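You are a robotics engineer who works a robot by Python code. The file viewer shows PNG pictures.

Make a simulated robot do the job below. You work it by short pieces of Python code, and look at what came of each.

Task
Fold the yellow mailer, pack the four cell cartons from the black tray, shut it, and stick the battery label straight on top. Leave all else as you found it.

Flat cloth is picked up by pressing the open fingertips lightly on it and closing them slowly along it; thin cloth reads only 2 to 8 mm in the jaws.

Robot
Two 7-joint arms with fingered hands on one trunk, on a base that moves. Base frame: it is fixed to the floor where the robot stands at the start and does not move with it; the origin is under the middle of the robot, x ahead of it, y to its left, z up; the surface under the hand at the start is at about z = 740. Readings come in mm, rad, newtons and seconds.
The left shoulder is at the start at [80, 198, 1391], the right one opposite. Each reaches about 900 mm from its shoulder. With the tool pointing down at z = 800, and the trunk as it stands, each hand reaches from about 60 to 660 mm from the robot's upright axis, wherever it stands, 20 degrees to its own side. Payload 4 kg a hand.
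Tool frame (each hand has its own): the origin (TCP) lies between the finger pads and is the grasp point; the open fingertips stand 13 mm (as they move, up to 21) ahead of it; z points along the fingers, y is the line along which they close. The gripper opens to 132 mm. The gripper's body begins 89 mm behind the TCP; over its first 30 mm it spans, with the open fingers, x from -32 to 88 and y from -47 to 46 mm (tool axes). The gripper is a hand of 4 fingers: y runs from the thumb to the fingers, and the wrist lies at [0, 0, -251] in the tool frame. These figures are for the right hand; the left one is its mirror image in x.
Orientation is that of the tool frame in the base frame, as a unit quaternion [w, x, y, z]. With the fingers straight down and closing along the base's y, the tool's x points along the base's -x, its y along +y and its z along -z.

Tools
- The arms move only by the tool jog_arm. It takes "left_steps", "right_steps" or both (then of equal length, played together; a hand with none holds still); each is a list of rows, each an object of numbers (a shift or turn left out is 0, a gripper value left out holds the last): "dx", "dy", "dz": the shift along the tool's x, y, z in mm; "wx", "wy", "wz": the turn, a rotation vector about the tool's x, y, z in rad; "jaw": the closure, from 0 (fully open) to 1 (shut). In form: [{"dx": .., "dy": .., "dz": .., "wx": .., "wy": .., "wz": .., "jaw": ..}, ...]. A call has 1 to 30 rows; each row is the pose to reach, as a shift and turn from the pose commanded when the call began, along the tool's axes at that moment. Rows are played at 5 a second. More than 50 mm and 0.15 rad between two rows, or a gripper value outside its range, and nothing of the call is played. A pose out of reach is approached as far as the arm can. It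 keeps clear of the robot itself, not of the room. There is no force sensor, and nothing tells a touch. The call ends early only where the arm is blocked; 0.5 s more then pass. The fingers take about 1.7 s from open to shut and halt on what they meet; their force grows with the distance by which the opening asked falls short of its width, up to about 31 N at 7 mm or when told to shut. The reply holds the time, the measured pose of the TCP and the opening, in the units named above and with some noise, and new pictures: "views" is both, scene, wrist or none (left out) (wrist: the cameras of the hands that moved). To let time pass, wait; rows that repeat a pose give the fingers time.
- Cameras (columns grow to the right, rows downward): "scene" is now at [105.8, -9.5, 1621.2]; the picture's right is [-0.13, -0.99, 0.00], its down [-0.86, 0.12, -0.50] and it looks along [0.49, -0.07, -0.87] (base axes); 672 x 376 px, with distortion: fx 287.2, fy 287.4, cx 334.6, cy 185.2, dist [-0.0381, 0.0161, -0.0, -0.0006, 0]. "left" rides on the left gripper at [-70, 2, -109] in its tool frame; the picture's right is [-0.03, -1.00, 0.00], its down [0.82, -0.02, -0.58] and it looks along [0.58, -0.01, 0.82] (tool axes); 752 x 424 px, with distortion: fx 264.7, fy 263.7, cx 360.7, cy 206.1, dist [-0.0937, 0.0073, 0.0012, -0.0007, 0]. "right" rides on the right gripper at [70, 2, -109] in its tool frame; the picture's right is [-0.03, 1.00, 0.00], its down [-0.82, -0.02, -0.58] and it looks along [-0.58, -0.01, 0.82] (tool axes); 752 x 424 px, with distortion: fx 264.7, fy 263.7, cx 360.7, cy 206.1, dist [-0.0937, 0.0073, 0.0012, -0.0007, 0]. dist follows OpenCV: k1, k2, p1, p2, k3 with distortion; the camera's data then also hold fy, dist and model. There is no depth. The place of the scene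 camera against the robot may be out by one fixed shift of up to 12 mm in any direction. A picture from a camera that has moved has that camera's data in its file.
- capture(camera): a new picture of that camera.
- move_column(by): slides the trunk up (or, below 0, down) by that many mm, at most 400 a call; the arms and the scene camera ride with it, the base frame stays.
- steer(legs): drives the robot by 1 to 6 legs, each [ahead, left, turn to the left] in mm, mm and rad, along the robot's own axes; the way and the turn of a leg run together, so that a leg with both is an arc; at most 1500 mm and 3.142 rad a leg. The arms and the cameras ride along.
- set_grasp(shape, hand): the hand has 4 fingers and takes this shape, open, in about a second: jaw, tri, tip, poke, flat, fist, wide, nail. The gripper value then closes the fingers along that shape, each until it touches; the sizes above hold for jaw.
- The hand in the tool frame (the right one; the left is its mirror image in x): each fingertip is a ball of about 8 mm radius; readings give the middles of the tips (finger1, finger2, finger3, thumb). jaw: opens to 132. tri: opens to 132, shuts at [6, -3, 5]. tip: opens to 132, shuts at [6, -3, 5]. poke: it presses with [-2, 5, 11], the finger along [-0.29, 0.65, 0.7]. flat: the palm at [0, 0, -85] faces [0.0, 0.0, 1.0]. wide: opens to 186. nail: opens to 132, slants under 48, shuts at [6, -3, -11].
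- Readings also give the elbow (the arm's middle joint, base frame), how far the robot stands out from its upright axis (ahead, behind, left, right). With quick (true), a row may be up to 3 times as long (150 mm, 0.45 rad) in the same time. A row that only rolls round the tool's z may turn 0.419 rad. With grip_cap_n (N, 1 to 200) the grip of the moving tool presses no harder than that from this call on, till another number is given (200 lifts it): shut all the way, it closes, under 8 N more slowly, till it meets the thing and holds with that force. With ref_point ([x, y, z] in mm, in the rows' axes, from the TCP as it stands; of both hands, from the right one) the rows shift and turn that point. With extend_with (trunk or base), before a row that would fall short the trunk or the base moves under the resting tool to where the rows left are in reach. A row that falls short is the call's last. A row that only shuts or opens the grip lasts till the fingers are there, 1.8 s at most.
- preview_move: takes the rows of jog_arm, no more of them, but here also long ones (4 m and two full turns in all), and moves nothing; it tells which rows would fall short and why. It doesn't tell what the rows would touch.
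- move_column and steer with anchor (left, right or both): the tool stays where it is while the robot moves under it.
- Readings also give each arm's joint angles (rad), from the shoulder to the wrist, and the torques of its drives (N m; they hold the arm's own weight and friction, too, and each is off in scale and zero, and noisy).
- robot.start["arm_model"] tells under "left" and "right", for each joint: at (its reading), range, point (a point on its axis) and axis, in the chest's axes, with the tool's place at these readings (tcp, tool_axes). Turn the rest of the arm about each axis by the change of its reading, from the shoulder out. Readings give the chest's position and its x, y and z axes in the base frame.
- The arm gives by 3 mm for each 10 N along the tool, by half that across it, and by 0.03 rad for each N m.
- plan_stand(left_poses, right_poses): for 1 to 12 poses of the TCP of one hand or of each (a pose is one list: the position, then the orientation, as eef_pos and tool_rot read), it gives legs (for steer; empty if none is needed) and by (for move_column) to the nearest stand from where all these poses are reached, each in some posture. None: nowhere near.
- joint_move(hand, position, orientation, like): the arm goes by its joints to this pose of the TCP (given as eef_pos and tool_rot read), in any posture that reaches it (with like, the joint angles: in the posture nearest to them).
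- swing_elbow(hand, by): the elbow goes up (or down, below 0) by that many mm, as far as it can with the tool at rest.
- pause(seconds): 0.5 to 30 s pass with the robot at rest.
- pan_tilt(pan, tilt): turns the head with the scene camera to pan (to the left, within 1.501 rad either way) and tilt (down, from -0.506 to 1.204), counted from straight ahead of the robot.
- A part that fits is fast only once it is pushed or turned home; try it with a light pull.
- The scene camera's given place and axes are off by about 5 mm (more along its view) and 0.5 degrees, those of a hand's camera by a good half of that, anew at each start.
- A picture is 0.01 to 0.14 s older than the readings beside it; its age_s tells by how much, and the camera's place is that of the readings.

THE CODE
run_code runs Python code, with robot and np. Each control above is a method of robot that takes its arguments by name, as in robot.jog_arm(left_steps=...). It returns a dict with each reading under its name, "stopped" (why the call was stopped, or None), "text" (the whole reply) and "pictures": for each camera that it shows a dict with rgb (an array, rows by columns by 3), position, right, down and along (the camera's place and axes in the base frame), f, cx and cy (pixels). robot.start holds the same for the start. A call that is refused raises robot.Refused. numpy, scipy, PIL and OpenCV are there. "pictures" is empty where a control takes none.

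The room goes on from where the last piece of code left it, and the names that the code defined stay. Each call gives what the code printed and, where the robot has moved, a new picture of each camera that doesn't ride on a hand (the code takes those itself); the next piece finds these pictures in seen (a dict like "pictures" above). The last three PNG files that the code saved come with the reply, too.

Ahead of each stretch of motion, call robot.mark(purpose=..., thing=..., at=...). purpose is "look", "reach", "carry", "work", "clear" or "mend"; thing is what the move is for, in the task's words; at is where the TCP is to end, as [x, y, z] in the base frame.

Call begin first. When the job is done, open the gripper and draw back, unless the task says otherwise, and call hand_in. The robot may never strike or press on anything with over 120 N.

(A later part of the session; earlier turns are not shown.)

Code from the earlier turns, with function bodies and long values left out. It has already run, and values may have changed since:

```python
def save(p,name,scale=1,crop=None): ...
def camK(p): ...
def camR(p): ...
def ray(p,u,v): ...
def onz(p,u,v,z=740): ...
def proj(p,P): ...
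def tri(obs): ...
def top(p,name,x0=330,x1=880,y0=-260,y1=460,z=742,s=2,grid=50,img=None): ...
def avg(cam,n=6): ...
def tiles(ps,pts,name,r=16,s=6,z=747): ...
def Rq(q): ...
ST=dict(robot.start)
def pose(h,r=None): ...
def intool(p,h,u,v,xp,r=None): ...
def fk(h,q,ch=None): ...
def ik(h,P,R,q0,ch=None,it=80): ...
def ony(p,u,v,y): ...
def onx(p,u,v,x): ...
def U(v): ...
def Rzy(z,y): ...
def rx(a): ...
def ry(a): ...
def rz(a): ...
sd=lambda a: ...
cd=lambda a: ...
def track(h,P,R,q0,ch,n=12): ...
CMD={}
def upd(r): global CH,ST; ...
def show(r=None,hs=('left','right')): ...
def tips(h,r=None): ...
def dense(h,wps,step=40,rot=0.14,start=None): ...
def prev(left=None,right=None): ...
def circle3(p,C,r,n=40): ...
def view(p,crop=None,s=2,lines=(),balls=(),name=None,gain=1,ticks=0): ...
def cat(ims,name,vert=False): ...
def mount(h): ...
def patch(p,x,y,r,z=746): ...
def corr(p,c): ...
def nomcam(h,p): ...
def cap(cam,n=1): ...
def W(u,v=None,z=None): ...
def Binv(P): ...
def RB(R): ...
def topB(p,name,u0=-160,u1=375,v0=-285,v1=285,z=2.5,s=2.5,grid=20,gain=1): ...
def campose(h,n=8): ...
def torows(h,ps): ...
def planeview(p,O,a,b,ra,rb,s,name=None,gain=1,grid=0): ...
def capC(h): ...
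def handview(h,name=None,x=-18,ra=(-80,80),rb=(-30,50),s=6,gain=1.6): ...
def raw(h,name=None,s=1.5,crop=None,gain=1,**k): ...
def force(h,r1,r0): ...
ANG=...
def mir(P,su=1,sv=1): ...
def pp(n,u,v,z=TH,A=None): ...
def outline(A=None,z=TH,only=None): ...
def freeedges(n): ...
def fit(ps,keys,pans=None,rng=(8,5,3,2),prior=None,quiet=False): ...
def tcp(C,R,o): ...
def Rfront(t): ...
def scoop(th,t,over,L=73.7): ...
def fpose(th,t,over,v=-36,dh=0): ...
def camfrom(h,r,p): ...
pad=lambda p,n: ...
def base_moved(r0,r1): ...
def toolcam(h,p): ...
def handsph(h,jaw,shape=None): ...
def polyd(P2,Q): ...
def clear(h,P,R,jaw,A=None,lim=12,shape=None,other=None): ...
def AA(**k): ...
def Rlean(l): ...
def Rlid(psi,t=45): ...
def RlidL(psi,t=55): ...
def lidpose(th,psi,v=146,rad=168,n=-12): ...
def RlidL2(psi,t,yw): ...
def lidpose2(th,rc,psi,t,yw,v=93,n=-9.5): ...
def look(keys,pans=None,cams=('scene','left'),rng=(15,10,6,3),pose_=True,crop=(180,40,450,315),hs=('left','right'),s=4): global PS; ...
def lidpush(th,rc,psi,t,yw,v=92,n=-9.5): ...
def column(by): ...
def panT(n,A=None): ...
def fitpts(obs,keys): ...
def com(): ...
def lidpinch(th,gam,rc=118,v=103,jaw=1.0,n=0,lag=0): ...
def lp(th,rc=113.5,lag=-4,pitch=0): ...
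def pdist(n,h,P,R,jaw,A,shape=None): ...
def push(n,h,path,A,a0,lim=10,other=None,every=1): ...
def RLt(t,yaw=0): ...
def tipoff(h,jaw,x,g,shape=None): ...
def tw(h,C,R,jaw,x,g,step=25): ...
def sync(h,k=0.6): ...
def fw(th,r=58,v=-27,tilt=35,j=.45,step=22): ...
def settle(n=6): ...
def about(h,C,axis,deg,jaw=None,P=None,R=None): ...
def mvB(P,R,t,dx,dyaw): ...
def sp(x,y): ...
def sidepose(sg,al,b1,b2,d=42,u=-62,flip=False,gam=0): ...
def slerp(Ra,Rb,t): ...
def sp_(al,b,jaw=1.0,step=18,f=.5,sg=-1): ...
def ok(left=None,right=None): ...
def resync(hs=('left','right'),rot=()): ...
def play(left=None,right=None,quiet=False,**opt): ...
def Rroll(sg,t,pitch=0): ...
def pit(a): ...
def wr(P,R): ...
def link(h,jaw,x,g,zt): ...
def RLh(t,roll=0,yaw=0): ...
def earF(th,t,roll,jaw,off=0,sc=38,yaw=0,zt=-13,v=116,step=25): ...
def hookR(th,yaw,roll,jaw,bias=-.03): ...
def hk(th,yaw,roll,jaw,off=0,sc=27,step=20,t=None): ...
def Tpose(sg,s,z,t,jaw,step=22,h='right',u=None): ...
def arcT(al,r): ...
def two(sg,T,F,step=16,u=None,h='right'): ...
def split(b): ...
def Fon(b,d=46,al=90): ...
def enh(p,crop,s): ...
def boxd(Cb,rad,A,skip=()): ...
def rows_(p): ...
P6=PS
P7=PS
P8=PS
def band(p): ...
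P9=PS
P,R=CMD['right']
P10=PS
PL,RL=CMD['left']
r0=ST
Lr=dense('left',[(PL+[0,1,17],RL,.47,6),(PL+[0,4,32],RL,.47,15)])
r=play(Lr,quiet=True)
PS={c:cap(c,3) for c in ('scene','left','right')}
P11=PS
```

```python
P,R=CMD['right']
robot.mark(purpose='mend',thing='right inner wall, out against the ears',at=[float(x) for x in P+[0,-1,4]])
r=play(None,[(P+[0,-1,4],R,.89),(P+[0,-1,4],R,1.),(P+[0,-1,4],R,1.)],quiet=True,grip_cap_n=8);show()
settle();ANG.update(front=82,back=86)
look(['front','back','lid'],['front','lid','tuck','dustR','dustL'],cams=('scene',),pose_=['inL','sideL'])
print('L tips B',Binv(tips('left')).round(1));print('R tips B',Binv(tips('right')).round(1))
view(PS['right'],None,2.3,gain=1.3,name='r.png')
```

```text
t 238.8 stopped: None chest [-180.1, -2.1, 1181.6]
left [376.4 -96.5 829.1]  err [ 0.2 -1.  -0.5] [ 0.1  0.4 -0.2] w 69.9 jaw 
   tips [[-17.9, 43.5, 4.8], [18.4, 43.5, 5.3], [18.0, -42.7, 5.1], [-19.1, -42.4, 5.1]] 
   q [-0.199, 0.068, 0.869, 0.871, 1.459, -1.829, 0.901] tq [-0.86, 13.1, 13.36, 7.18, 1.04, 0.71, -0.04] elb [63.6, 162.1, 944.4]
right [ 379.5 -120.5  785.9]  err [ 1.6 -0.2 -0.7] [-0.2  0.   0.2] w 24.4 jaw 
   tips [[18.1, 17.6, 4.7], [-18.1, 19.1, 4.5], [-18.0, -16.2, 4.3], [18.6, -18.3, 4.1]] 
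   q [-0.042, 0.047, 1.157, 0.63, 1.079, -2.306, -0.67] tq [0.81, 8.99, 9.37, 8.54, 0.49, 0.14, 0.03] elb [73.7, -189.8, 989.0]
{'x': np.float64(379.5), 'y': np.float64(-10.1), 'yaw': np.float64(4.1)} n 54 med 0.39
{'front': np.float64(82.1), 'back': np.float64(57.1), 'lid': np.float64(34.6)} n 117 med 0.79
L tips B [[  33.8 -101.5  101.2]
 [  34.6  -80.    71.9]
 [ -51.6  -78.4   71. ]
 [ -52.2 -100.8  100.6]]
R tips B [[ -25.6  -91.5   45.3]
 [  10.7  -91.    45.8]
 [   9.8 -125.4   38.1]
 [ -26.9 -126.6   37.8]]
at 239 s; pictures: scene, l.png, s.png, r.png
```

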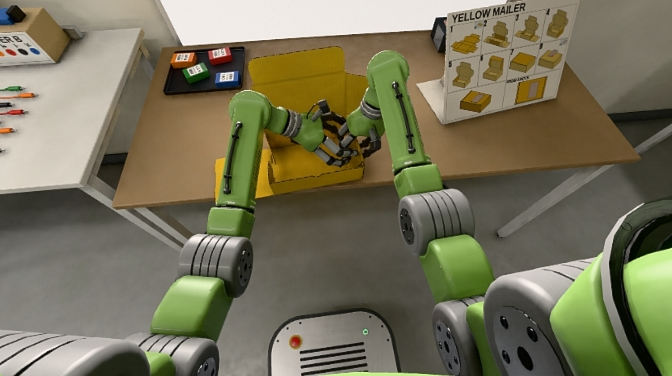

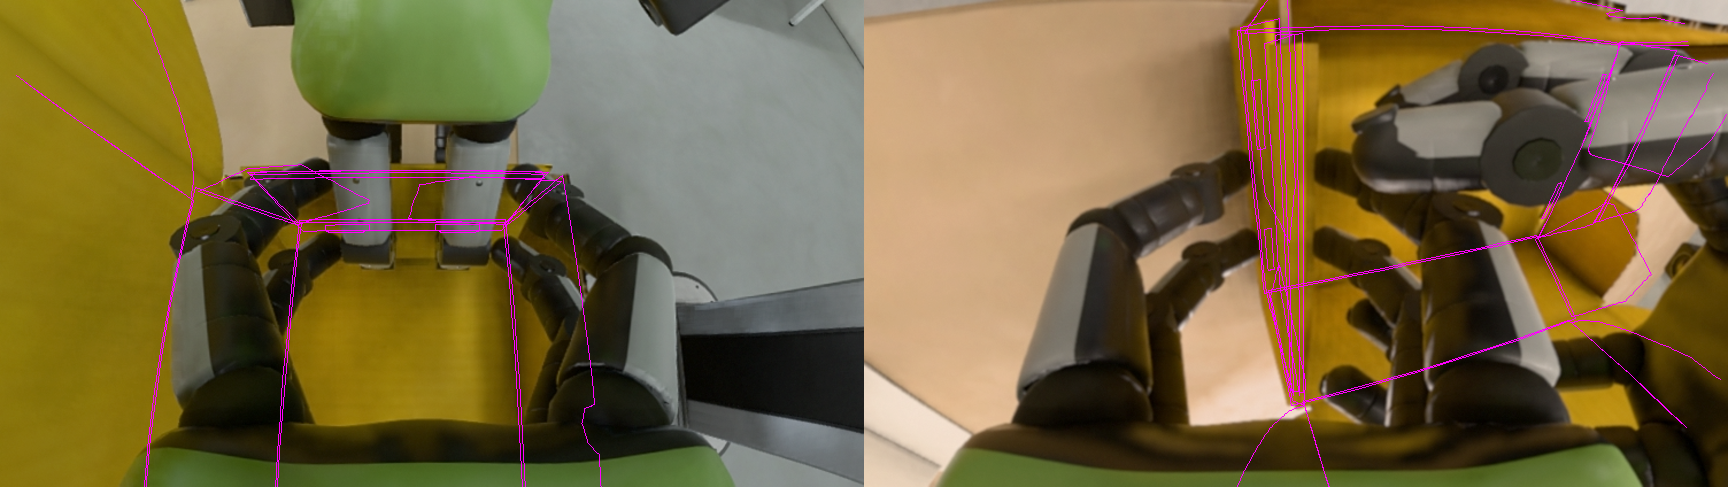

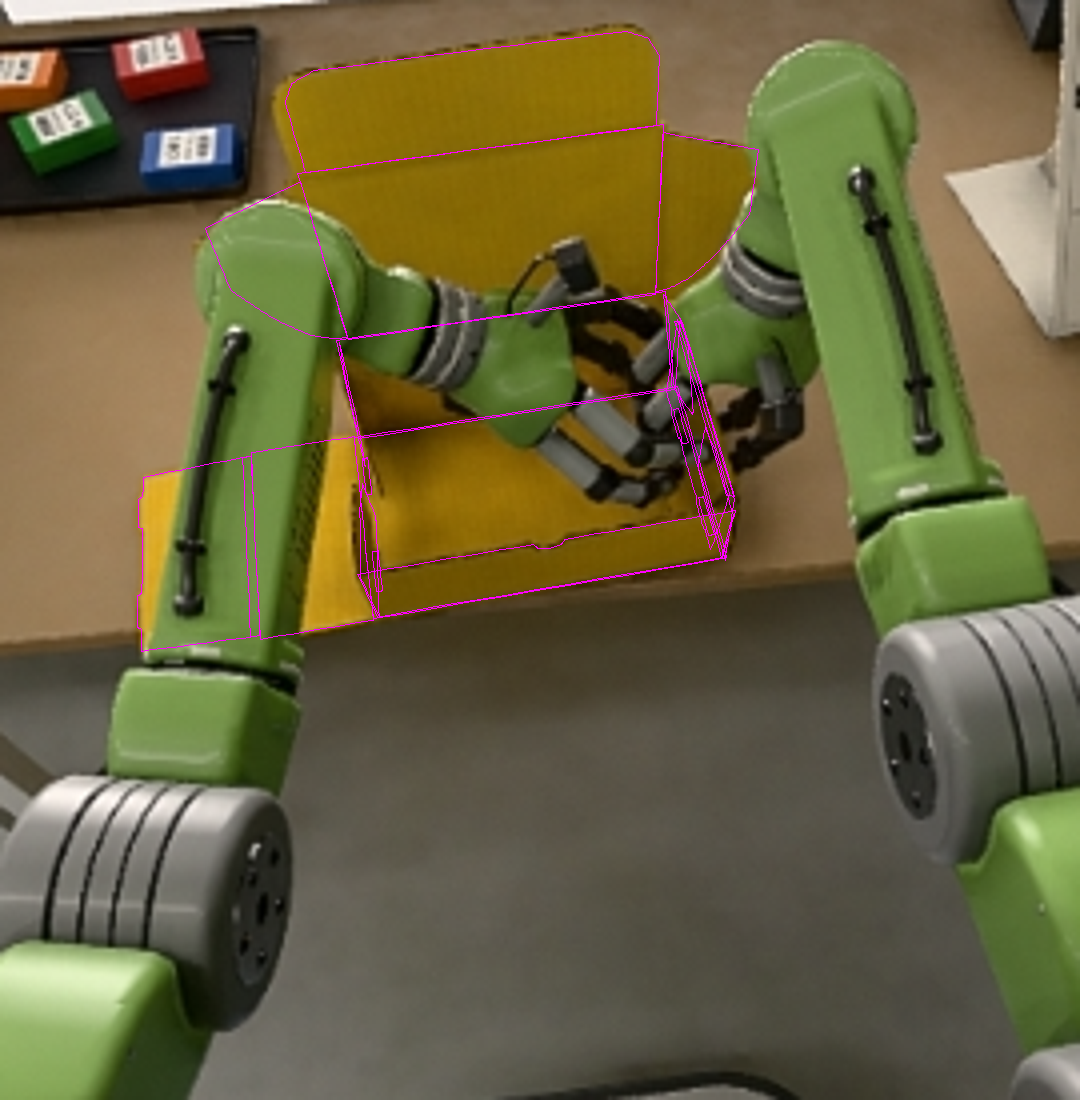

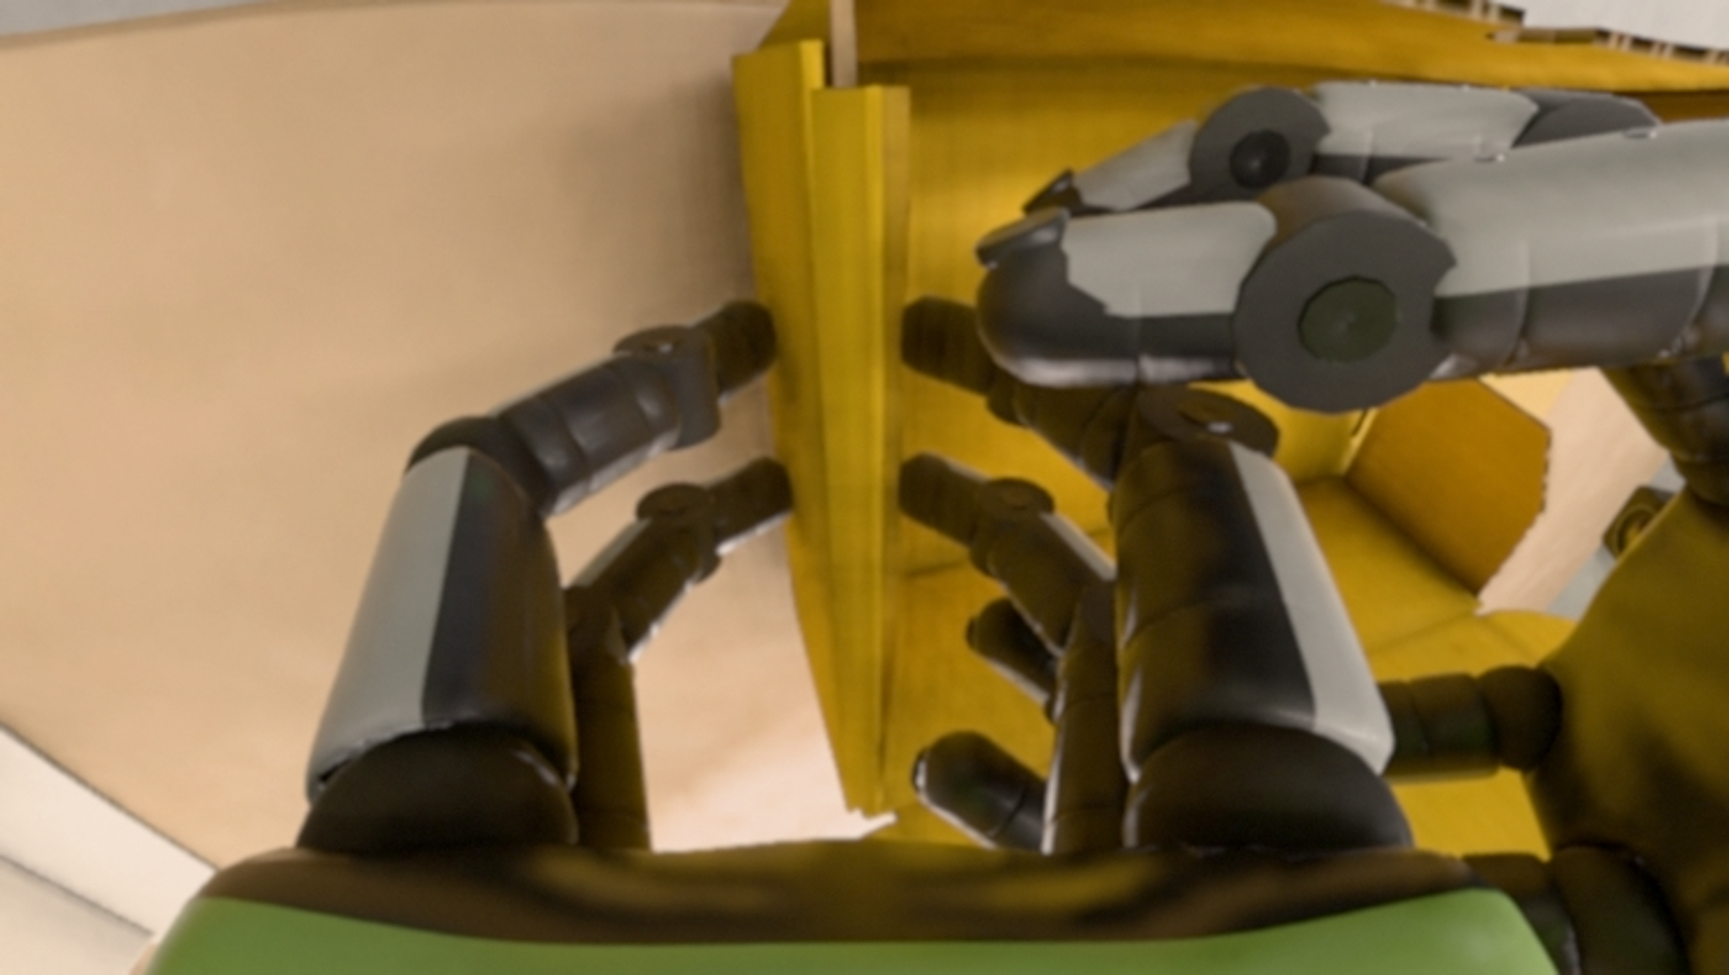

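```python
ANG.update(front=82,back=85,lid=3)
P,R=CMD['right']
r=play(None,[(P,R,1.)]*4,quiet=True,grip_cap_n=10);show(hs=('right',))
settle()
look(['front','back'],['front','lid','tuck','dustR','dustL'],cams=('scene',),pose_=['inL','sideL','front'])
P12=PS
print('L tips B',Binv(tips('left')).round(1));print('R tips B',Binv(tips('right')).round(1))
view(PS['right'],None,2.3,gain=1.3,name='r.png');band(PS)
```

```text
t 239.7 stopped: None chest [-180.1, -2.1, 1181.6]
right [ 379.5 -120.6  785.7]  err [ 1.6 -0.3 -0.9] [-0.3  0.1  0.2] w 24.3 jaw 
   tips [[18.1, 17.6, 4.7], [-18.6, 18.4, 5.3], [-18.0, -16.2, 4.3], [18.6, -18.3, 4.1]] 
   q [-0.042, 0.047, 1.155, 0.63, 1.079, -2.306, -0.67] tq [1.23, 8.82, 9.67, 8.48, 0.54, 0.18, -0.08] elb [76.0, -190.6, 986.9]
{'x': np.float64(380.6), 'y': np.float64(-9.8), 'yaw': np.float64(4.5)} n 64 med 0.39
{'front': np.float64(97.6), 'back': np.float64(84.3)} n 122 med 1.17
L tips B [[  31.9 -101.9  101.1]
 [  33.   -80.5   71.8]
 [ -53.2  -78.1   70.9]
 [ -54.  -100.5  100.5]]
R tips B [[ -27.3  -91.6   45.1]
 [   9.4  -91.8   44.6]
 [   7.7 -125.7   37.9]
 [ -28.9 -126.7   37.7]]
top 142.4 inner 148.5 bottom 223.5 [147.7 160.4 200.5]
at 240 s; pictures: scene, l.png, s.png, r.png
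```

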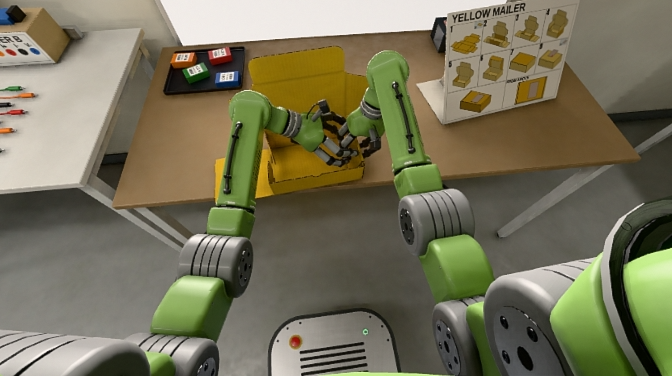

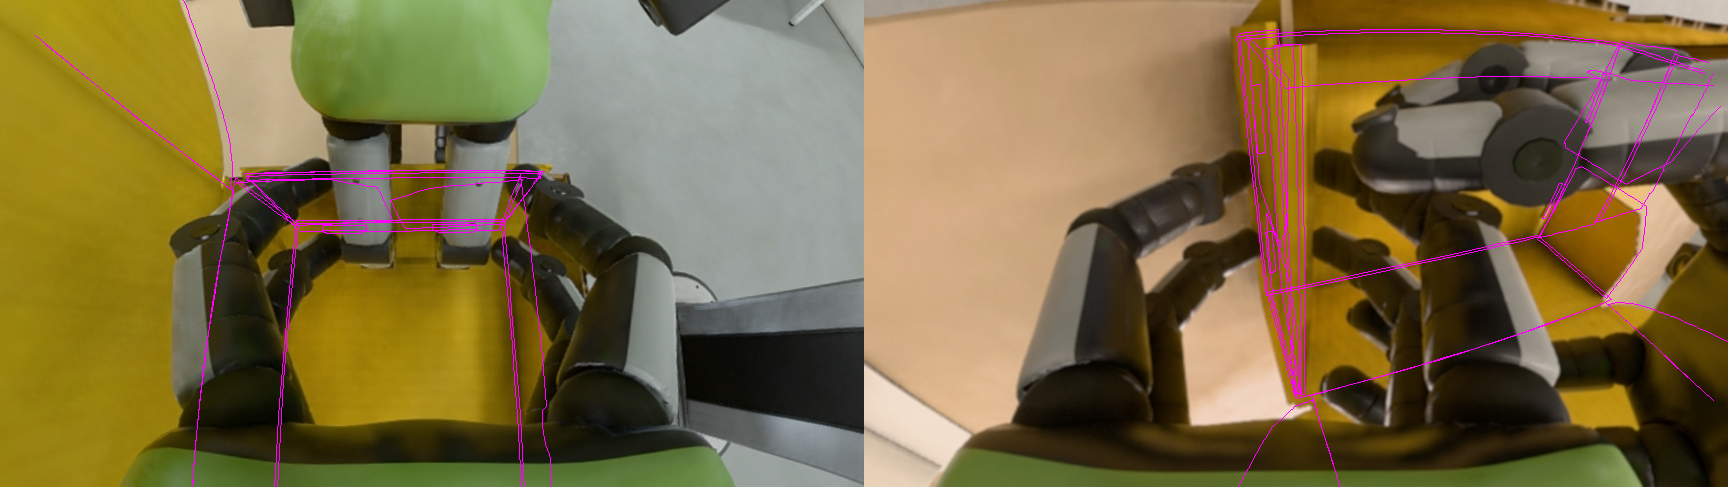

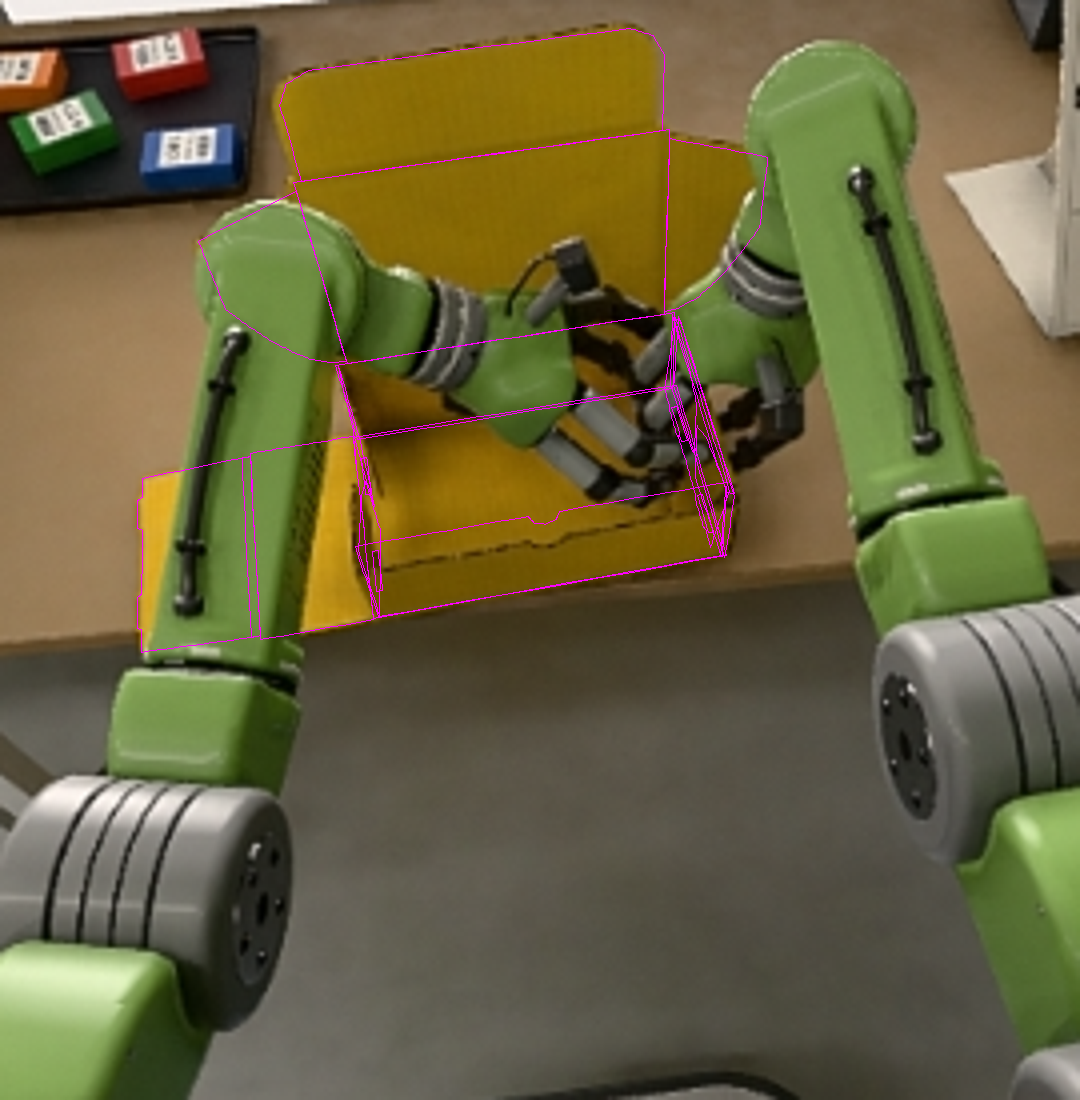

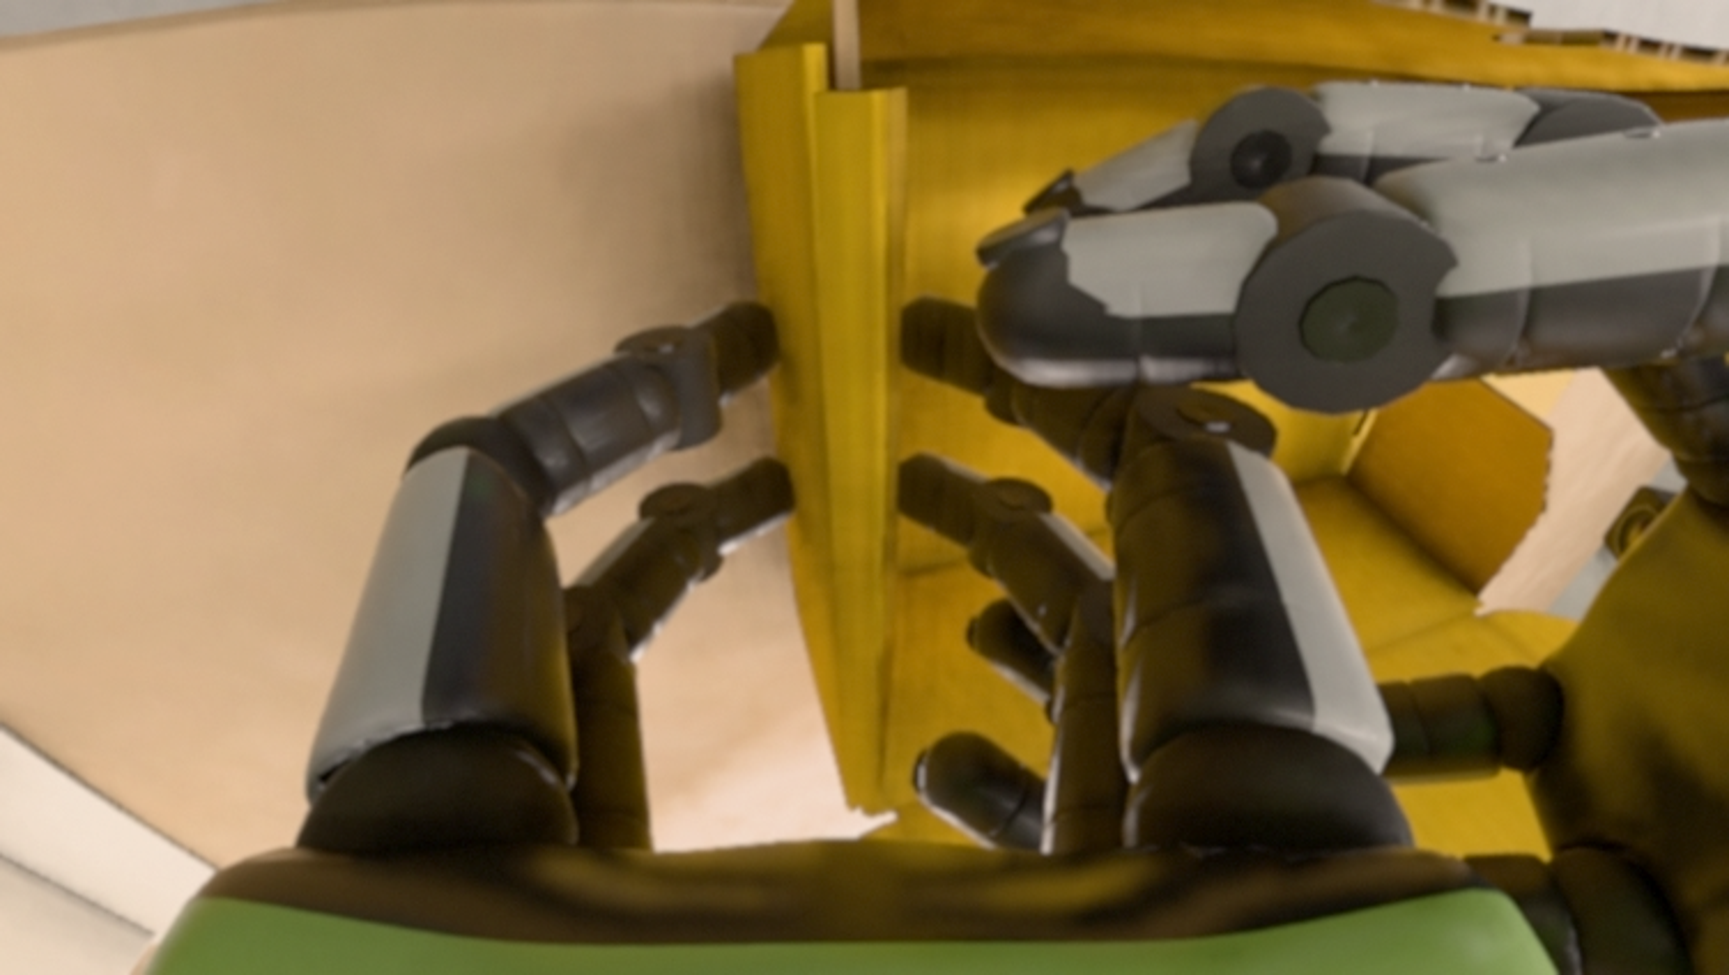

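```python
ANG.update(front=82,back=85,lid=3)
P,R=CMD['right']
r=play(None,[(P,R,.955)]*4,quiet=True,grip_cap_n=200);show(hs=('right',))
settle()
look(None,pose_=['inL','sideL','front'])
P13=PS
print('L tips B',Binv(tips('left')).round(1));print('R tips B',Binv(tips('right')).round(1))
view(PS['right'],None,2.3,gain=1.3,name='r.png');band(PS)
```

```text
t 240.7 stopped: None chest [-180.1, -2.1, 1181.6]
right [ 379.5 -120.6  785.6]  err [ 1.6 -0.3 -1. ] [-0.3  0.1  0.2] w 23.0 jaw 
   tips [[18.7, 16.0, 3.5], [-17.5, 16.0, 3.2], [-17.8, -13.9, 3.2], [18.7, -15.1, 2.4]] 
   q [-0.042, 0.049, 1.155, 0.63, 1.077, -2.306, -0.67] tq [0.99, 9.25, 9.87, 9.06, 0.49, 0.22, 0.01] elb [75.7, -189.5, 989.4]
{'x': np.float64(383.2), 'y': np.float64(-4.6), 'yaw': np.float64(3.6)} n 68 med 0.31
L tips B [[  30.5 -106.4  101.1]
 [  31.2  -85.    71.8]
 [ -54.9  -84.    70.9]
 [ -55.4 -106.3  100.5]]
R tips B [[ -29.5  -98.9   45.8]
 [   6.7  -99.5   46. ]
 [   6.5 -128.6   39.3]
 [ -30.  -129.4   39.9]]
top 142.4 inner 148.5 bottom 219.8 [155.6 168.5 206.4]
at 241 s; pictures: scene, l.png, s.png, r.png
```

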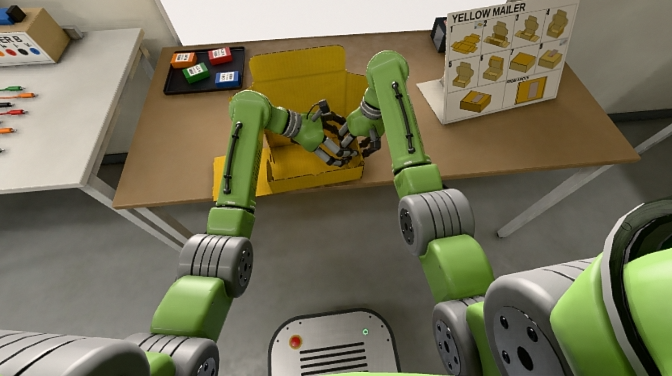

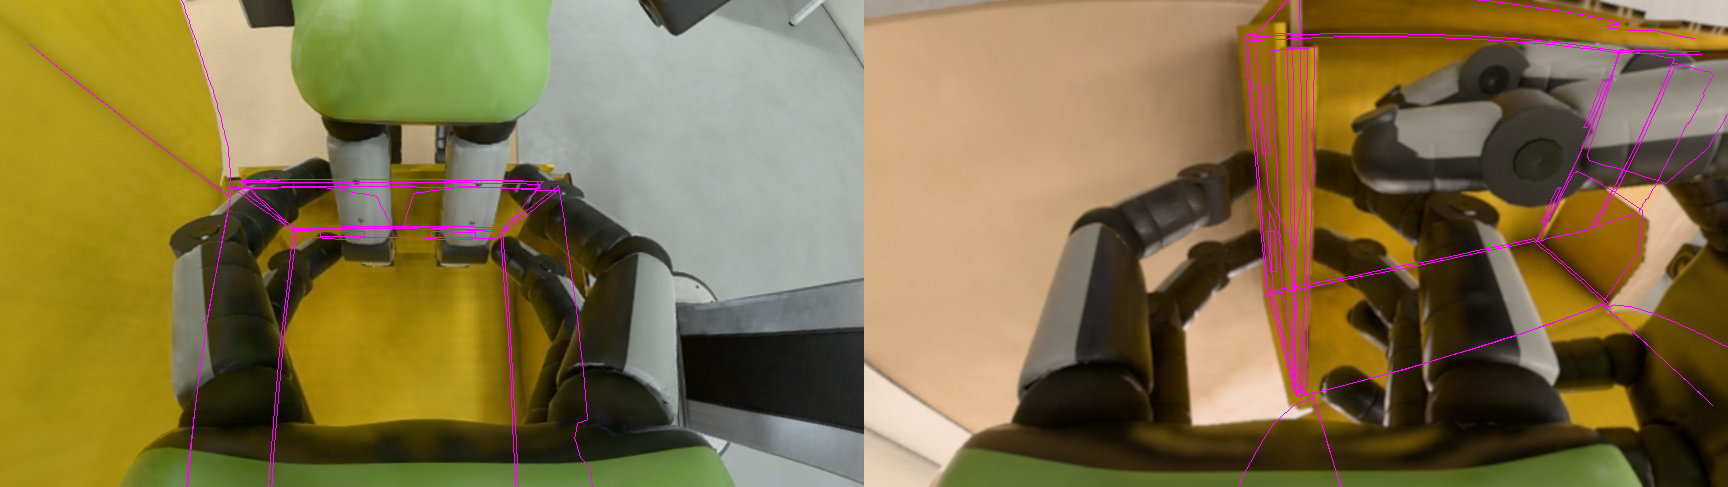

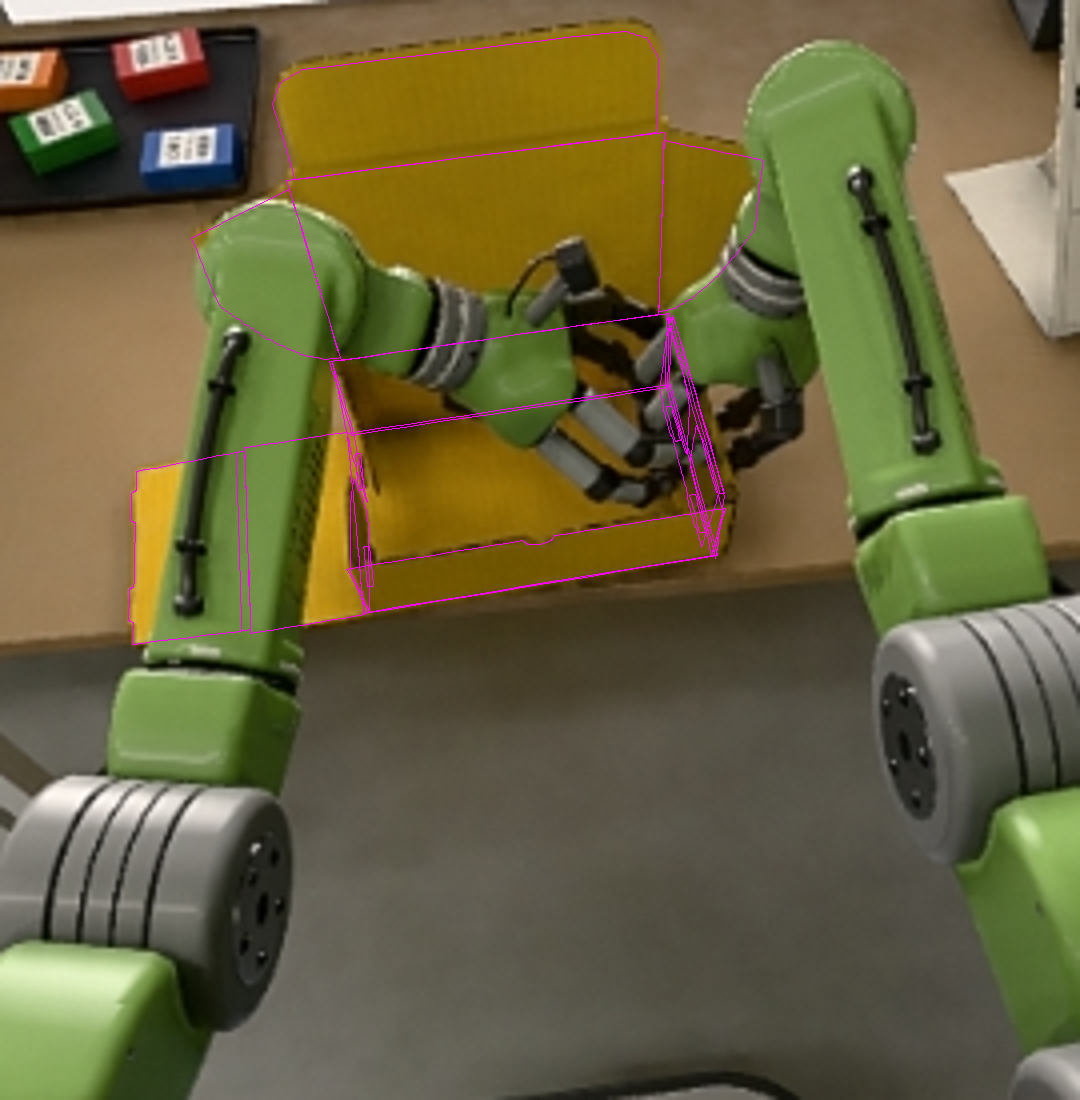

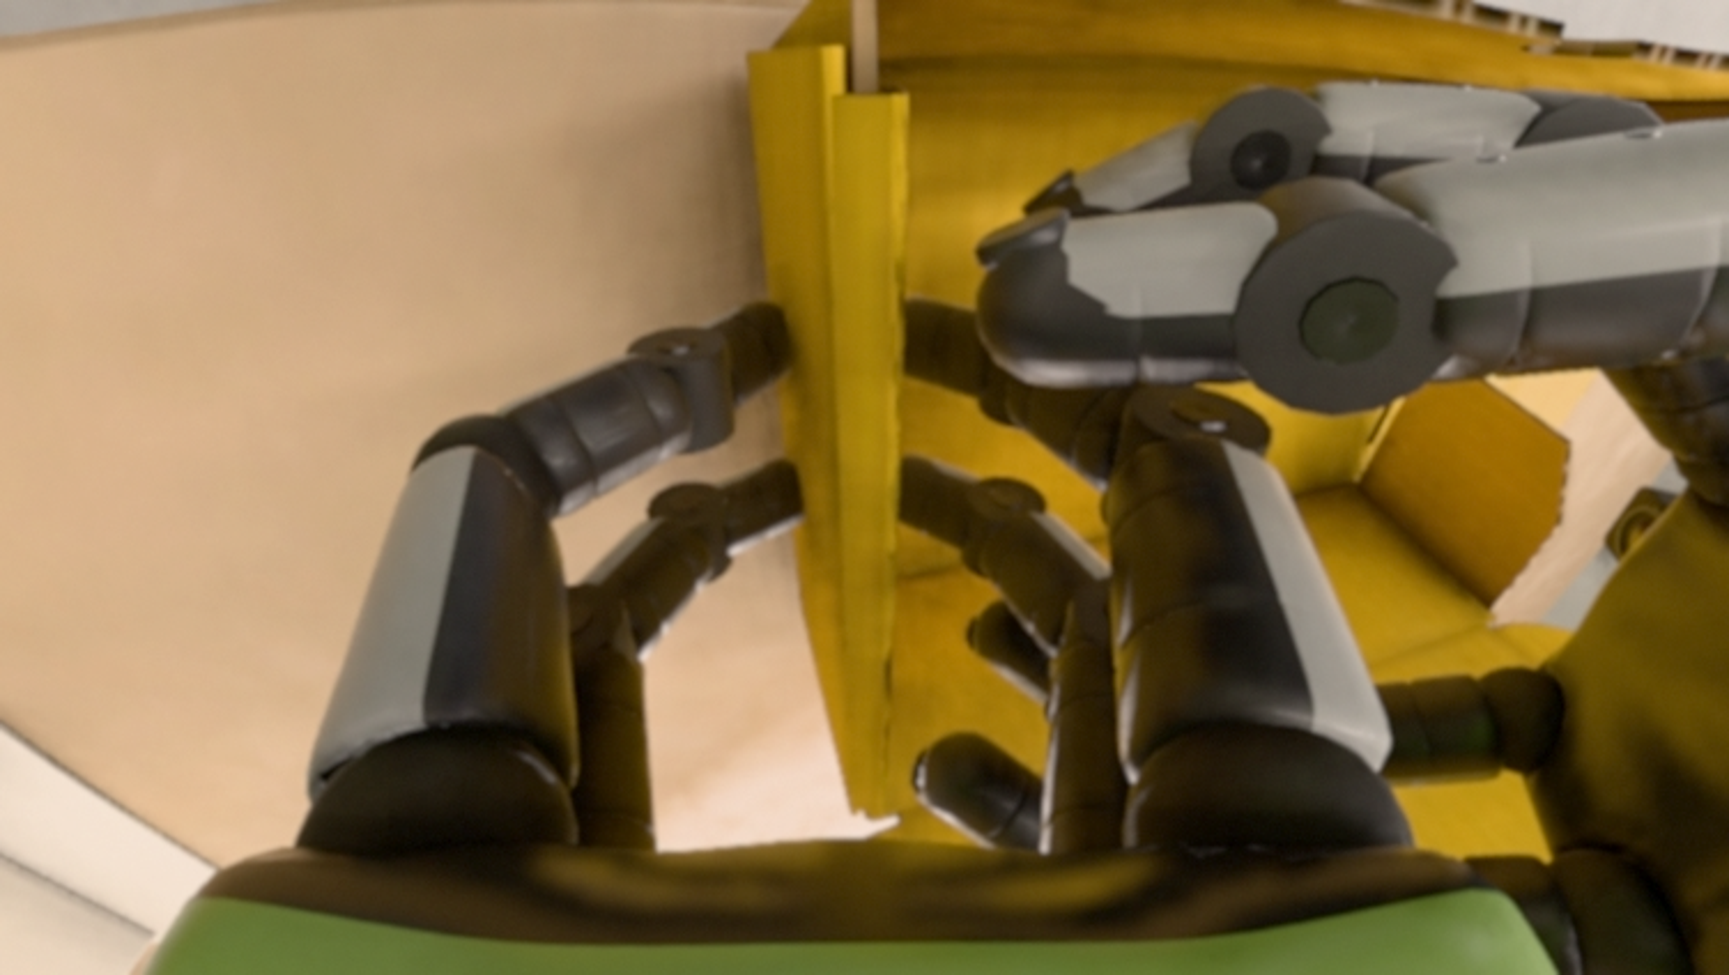

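```python
P,R=CMD['right']
r=play(None,[(P,R,1.)]*3,quiet=True);show(hs=('right',))
settle()
look(None,pose_=['inL','sideL','front'],hs=None)
P14=PS
print('L tips B',Binv(tips('left')).round(1));print('R tips B',Binv(tips('right')).round(1))
cat([view(p['right'],(300,0,440,380),3,gain=1.3) for p in (P12,P13,PS)],'l.png')
cat([view(p['left'],(190,125,510,245),5,gain=1.5) for p in (P13,PS)],'r.png',True);band(PS)
```

```text
t 241.5 stopped: None chest [-180.1, -2.1, 1181.6]
right [ 379.5 -120.6  785.6]  err [ 1.6 -0.3 -1. ] [-0.3  0.1  0.2] w 23.0 jaw 
   tips [[18.7, 16.0, 3.5], [-17.5, 16.0, 3.2], [-17.8, -13.9, 3.2], [18.7, -15.1, 2.4]] 
   q [-0.042, 0.049, 1.155, 0.63, 1.077, -2.306, -0.67] tq [1.28, 9.18, 9.94, 8.47, 0.52, 0.16, 0.06] elb [75.7, -189.5, 989.4]
{'x': np.float64(383.1), 'y': np.float64(-4.8), 'yaw': np.float64(3.6)} n 66 med 0.4
L tips B [[  30.6 -106.3  101.1]
 [  31.4  -84.8   71.8]
 [ -54.8  -83.8   70.9]
 [ -55.3 -106.2  100.5]]
R tips B [[ -29.4  -98.7   45.8]
 [   6.8  -99.3   46. ]
 [   6.7 -128.5   39.3]
 [ -29.8 -129.3   39.9]]
top 142.4 inner 148.5 bottom 219.8 [155.4 168.3 206.2]
at 242 s; pictures: scene, s.png, l.png, r.png
```

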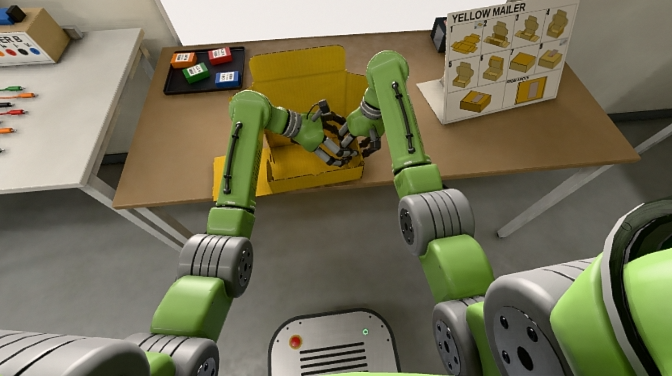

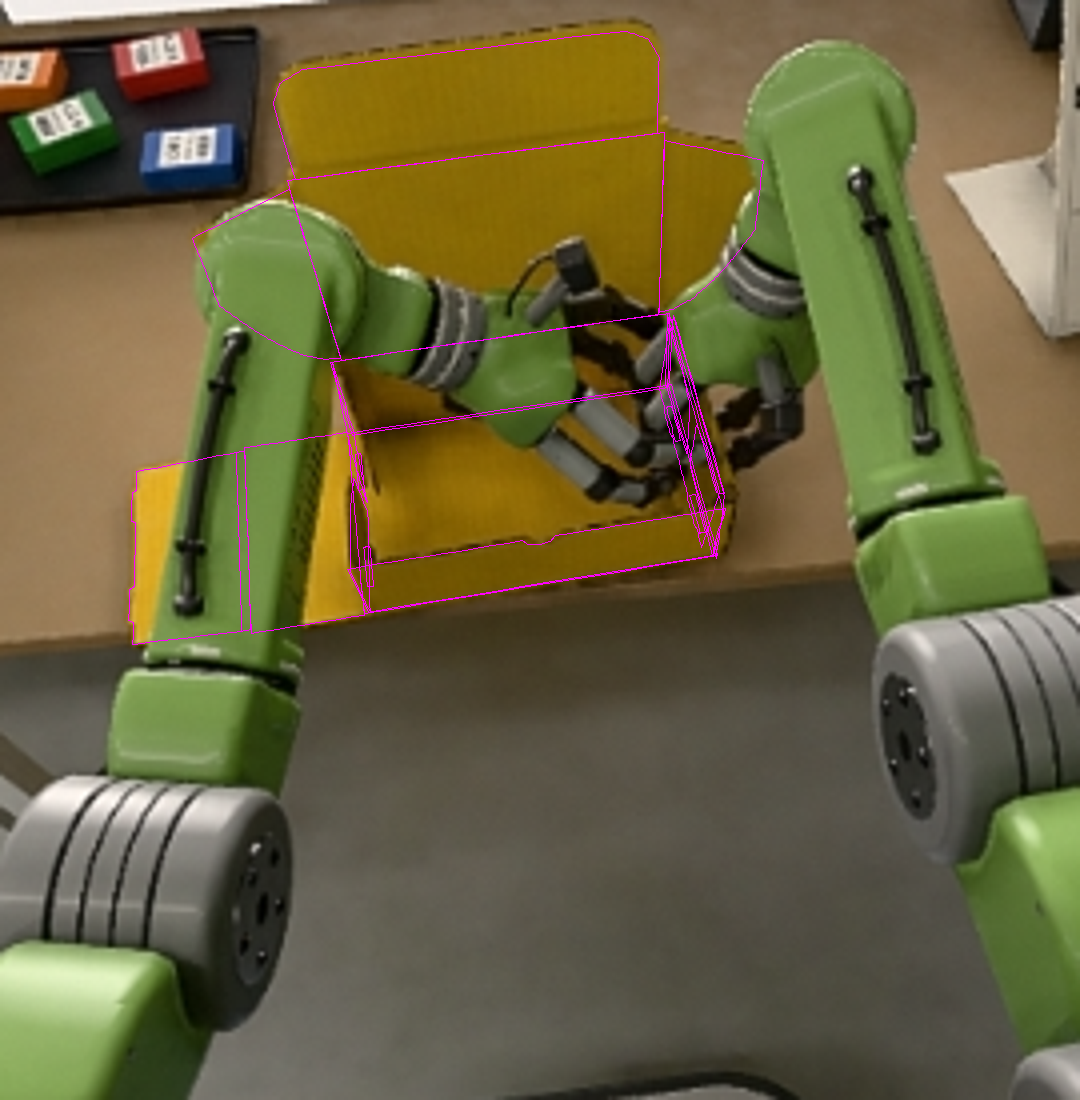

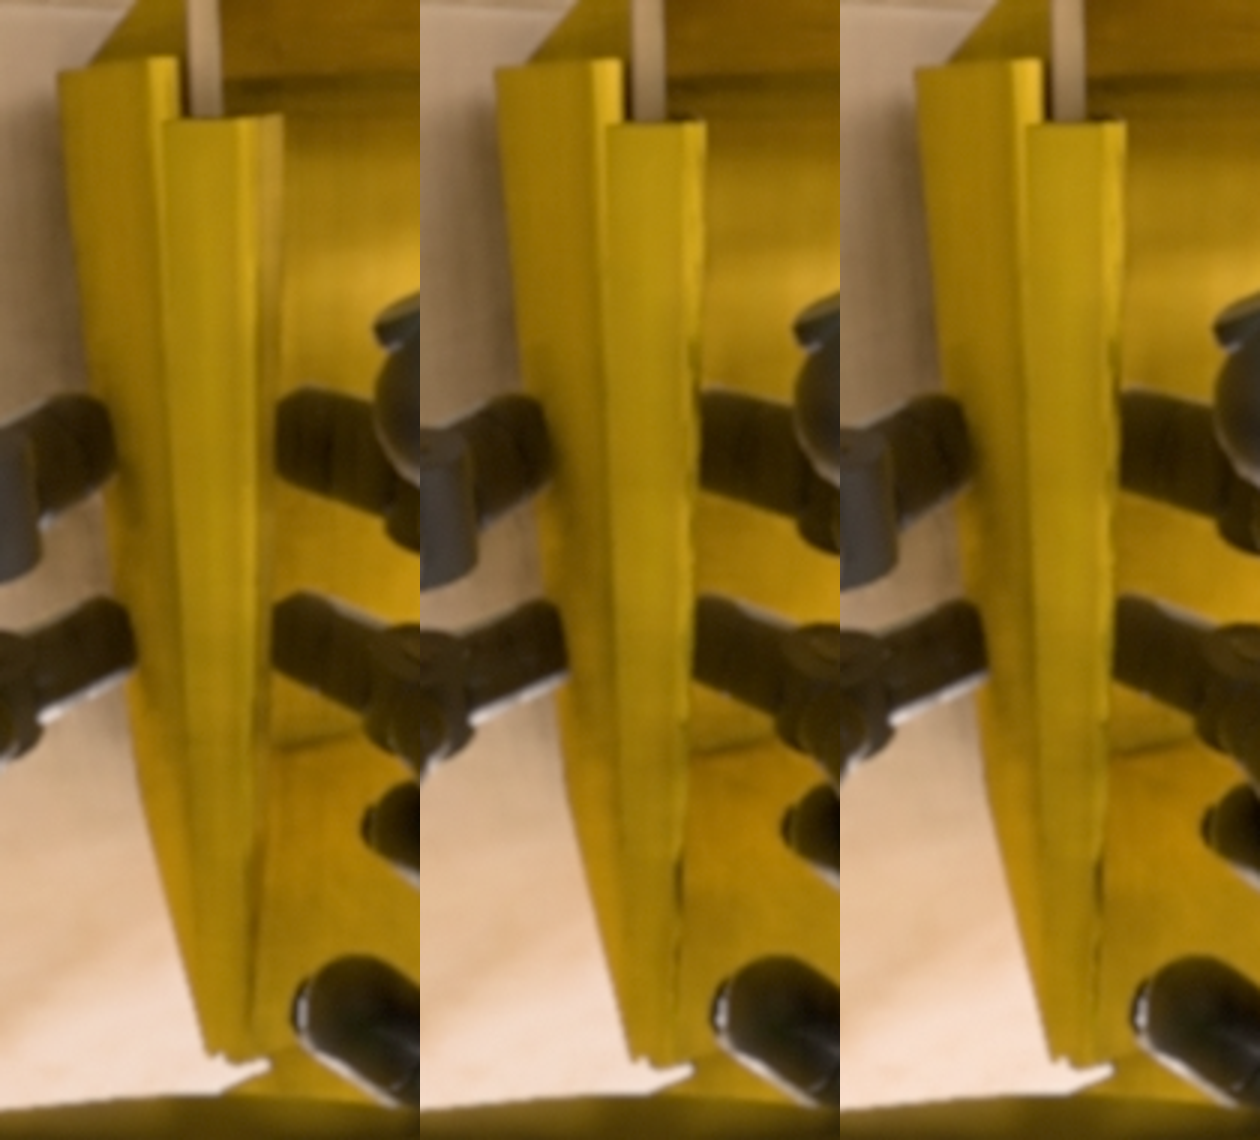

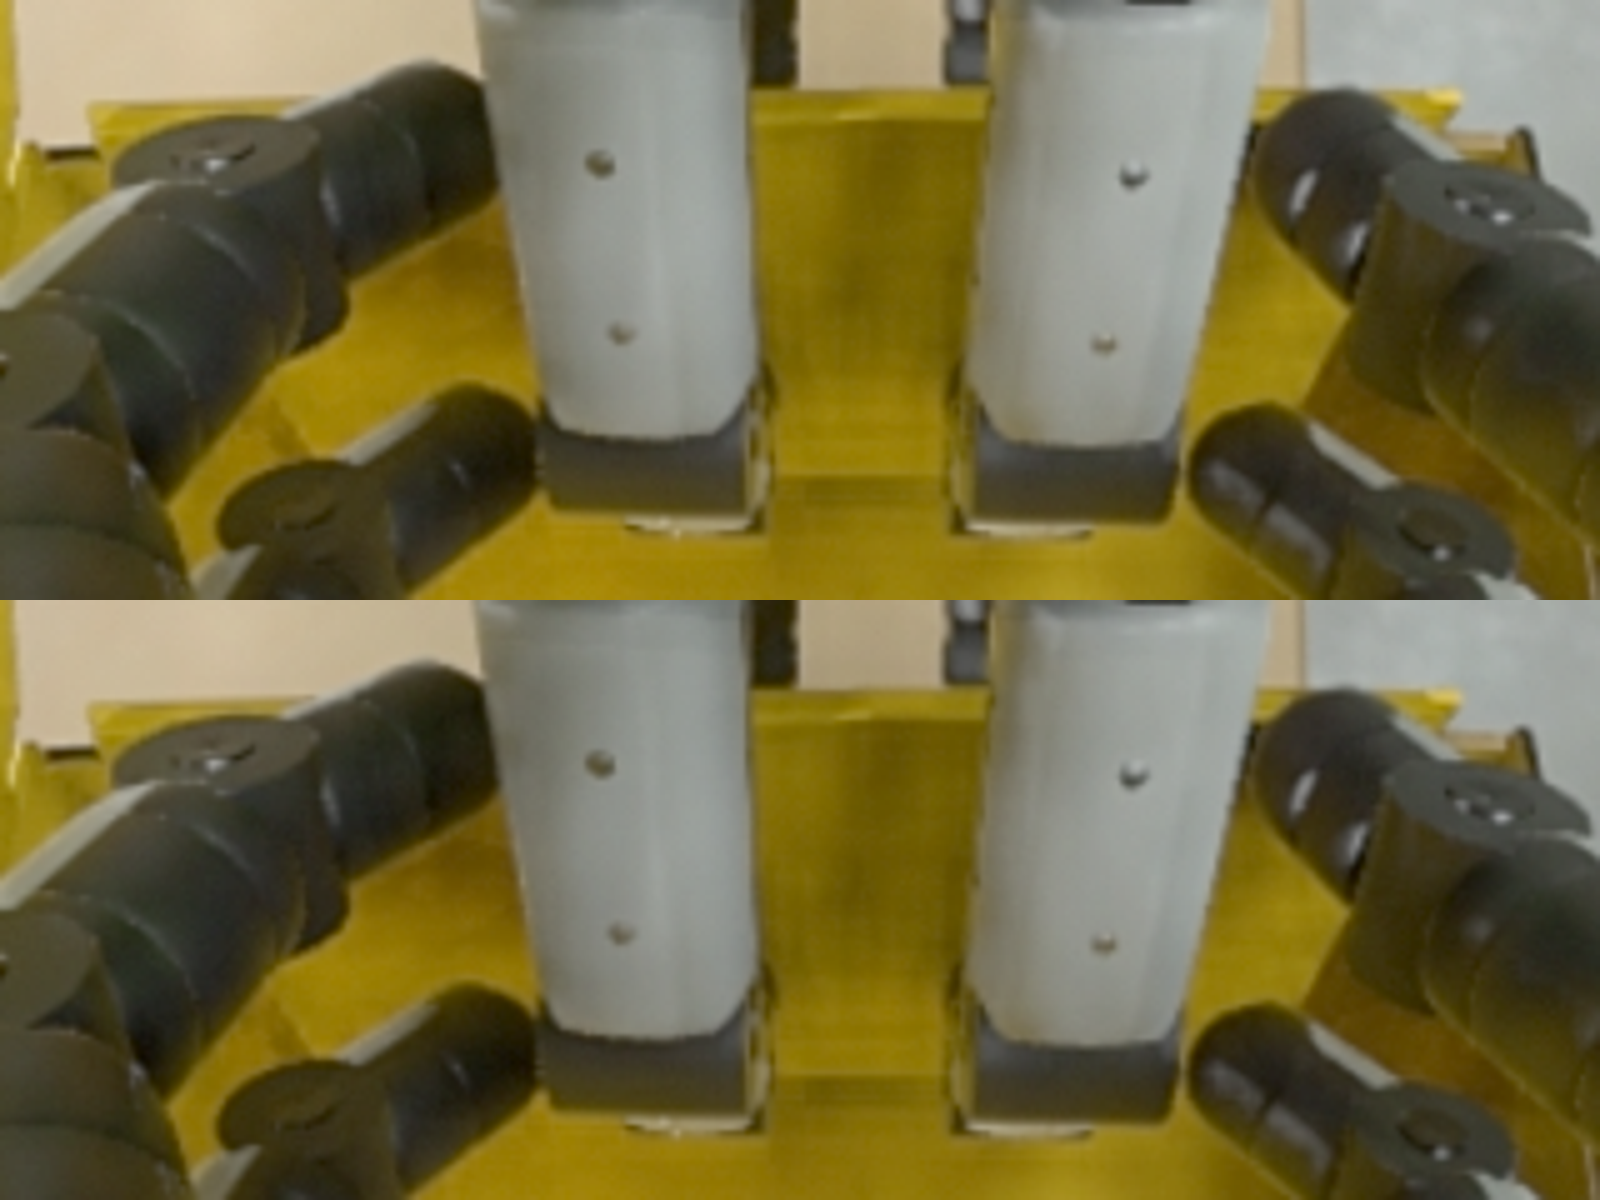

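```python
def topedge(p,cols,r0=120,r1=175):
    a=p['rgb'].astype(float);out=[]
    for c in cols:
        b=a[r0:r1,c-2:c+3,2].mean(1);g=-np.diff(b);i=g.argmax();row=r0+.5+(np.arange(i-1,i+2)@g[i-1:i+2])/g[i-1:i+2].sum()
        out.append(Binv(onz(p,c,row,816.6)))
    return np.array(out).round(1)
print(topedge(P14['left'],(215,230,362,372,476)))
print(Binv(tips('left')).round(1))
print('R cam',[Binv(onz(P14['right'],u,v,816.6)).round(1) for u,v in ((300+(1030-840)/3,130/3),(300+(1030-840)/3,400/3),(300+(1035-840)/3,700/3))])
```

```text
[[  74.2 -126.3   76.6]
 [  64.9 -126.3   76.6]
 [ -12.8 -127.4   76.6]
 [ -18.6 -127.5   76.6]
 [ -80.2 -128.7   76.6]]
[[  30.6 -106.3  101.1]
 [  31.4  -84.8   71.8]
 [ -54.8  -83.8   70.9]
 [ -55.3 -106.2  100.5]]
R cam [array([ -73.6, -121.4,   76.6]), array([ -50. , -122.2,   76.6]), array([ -11.2, -122.8,   76.6])]
at 242 s; pictures: none, as the robot has not moved
```

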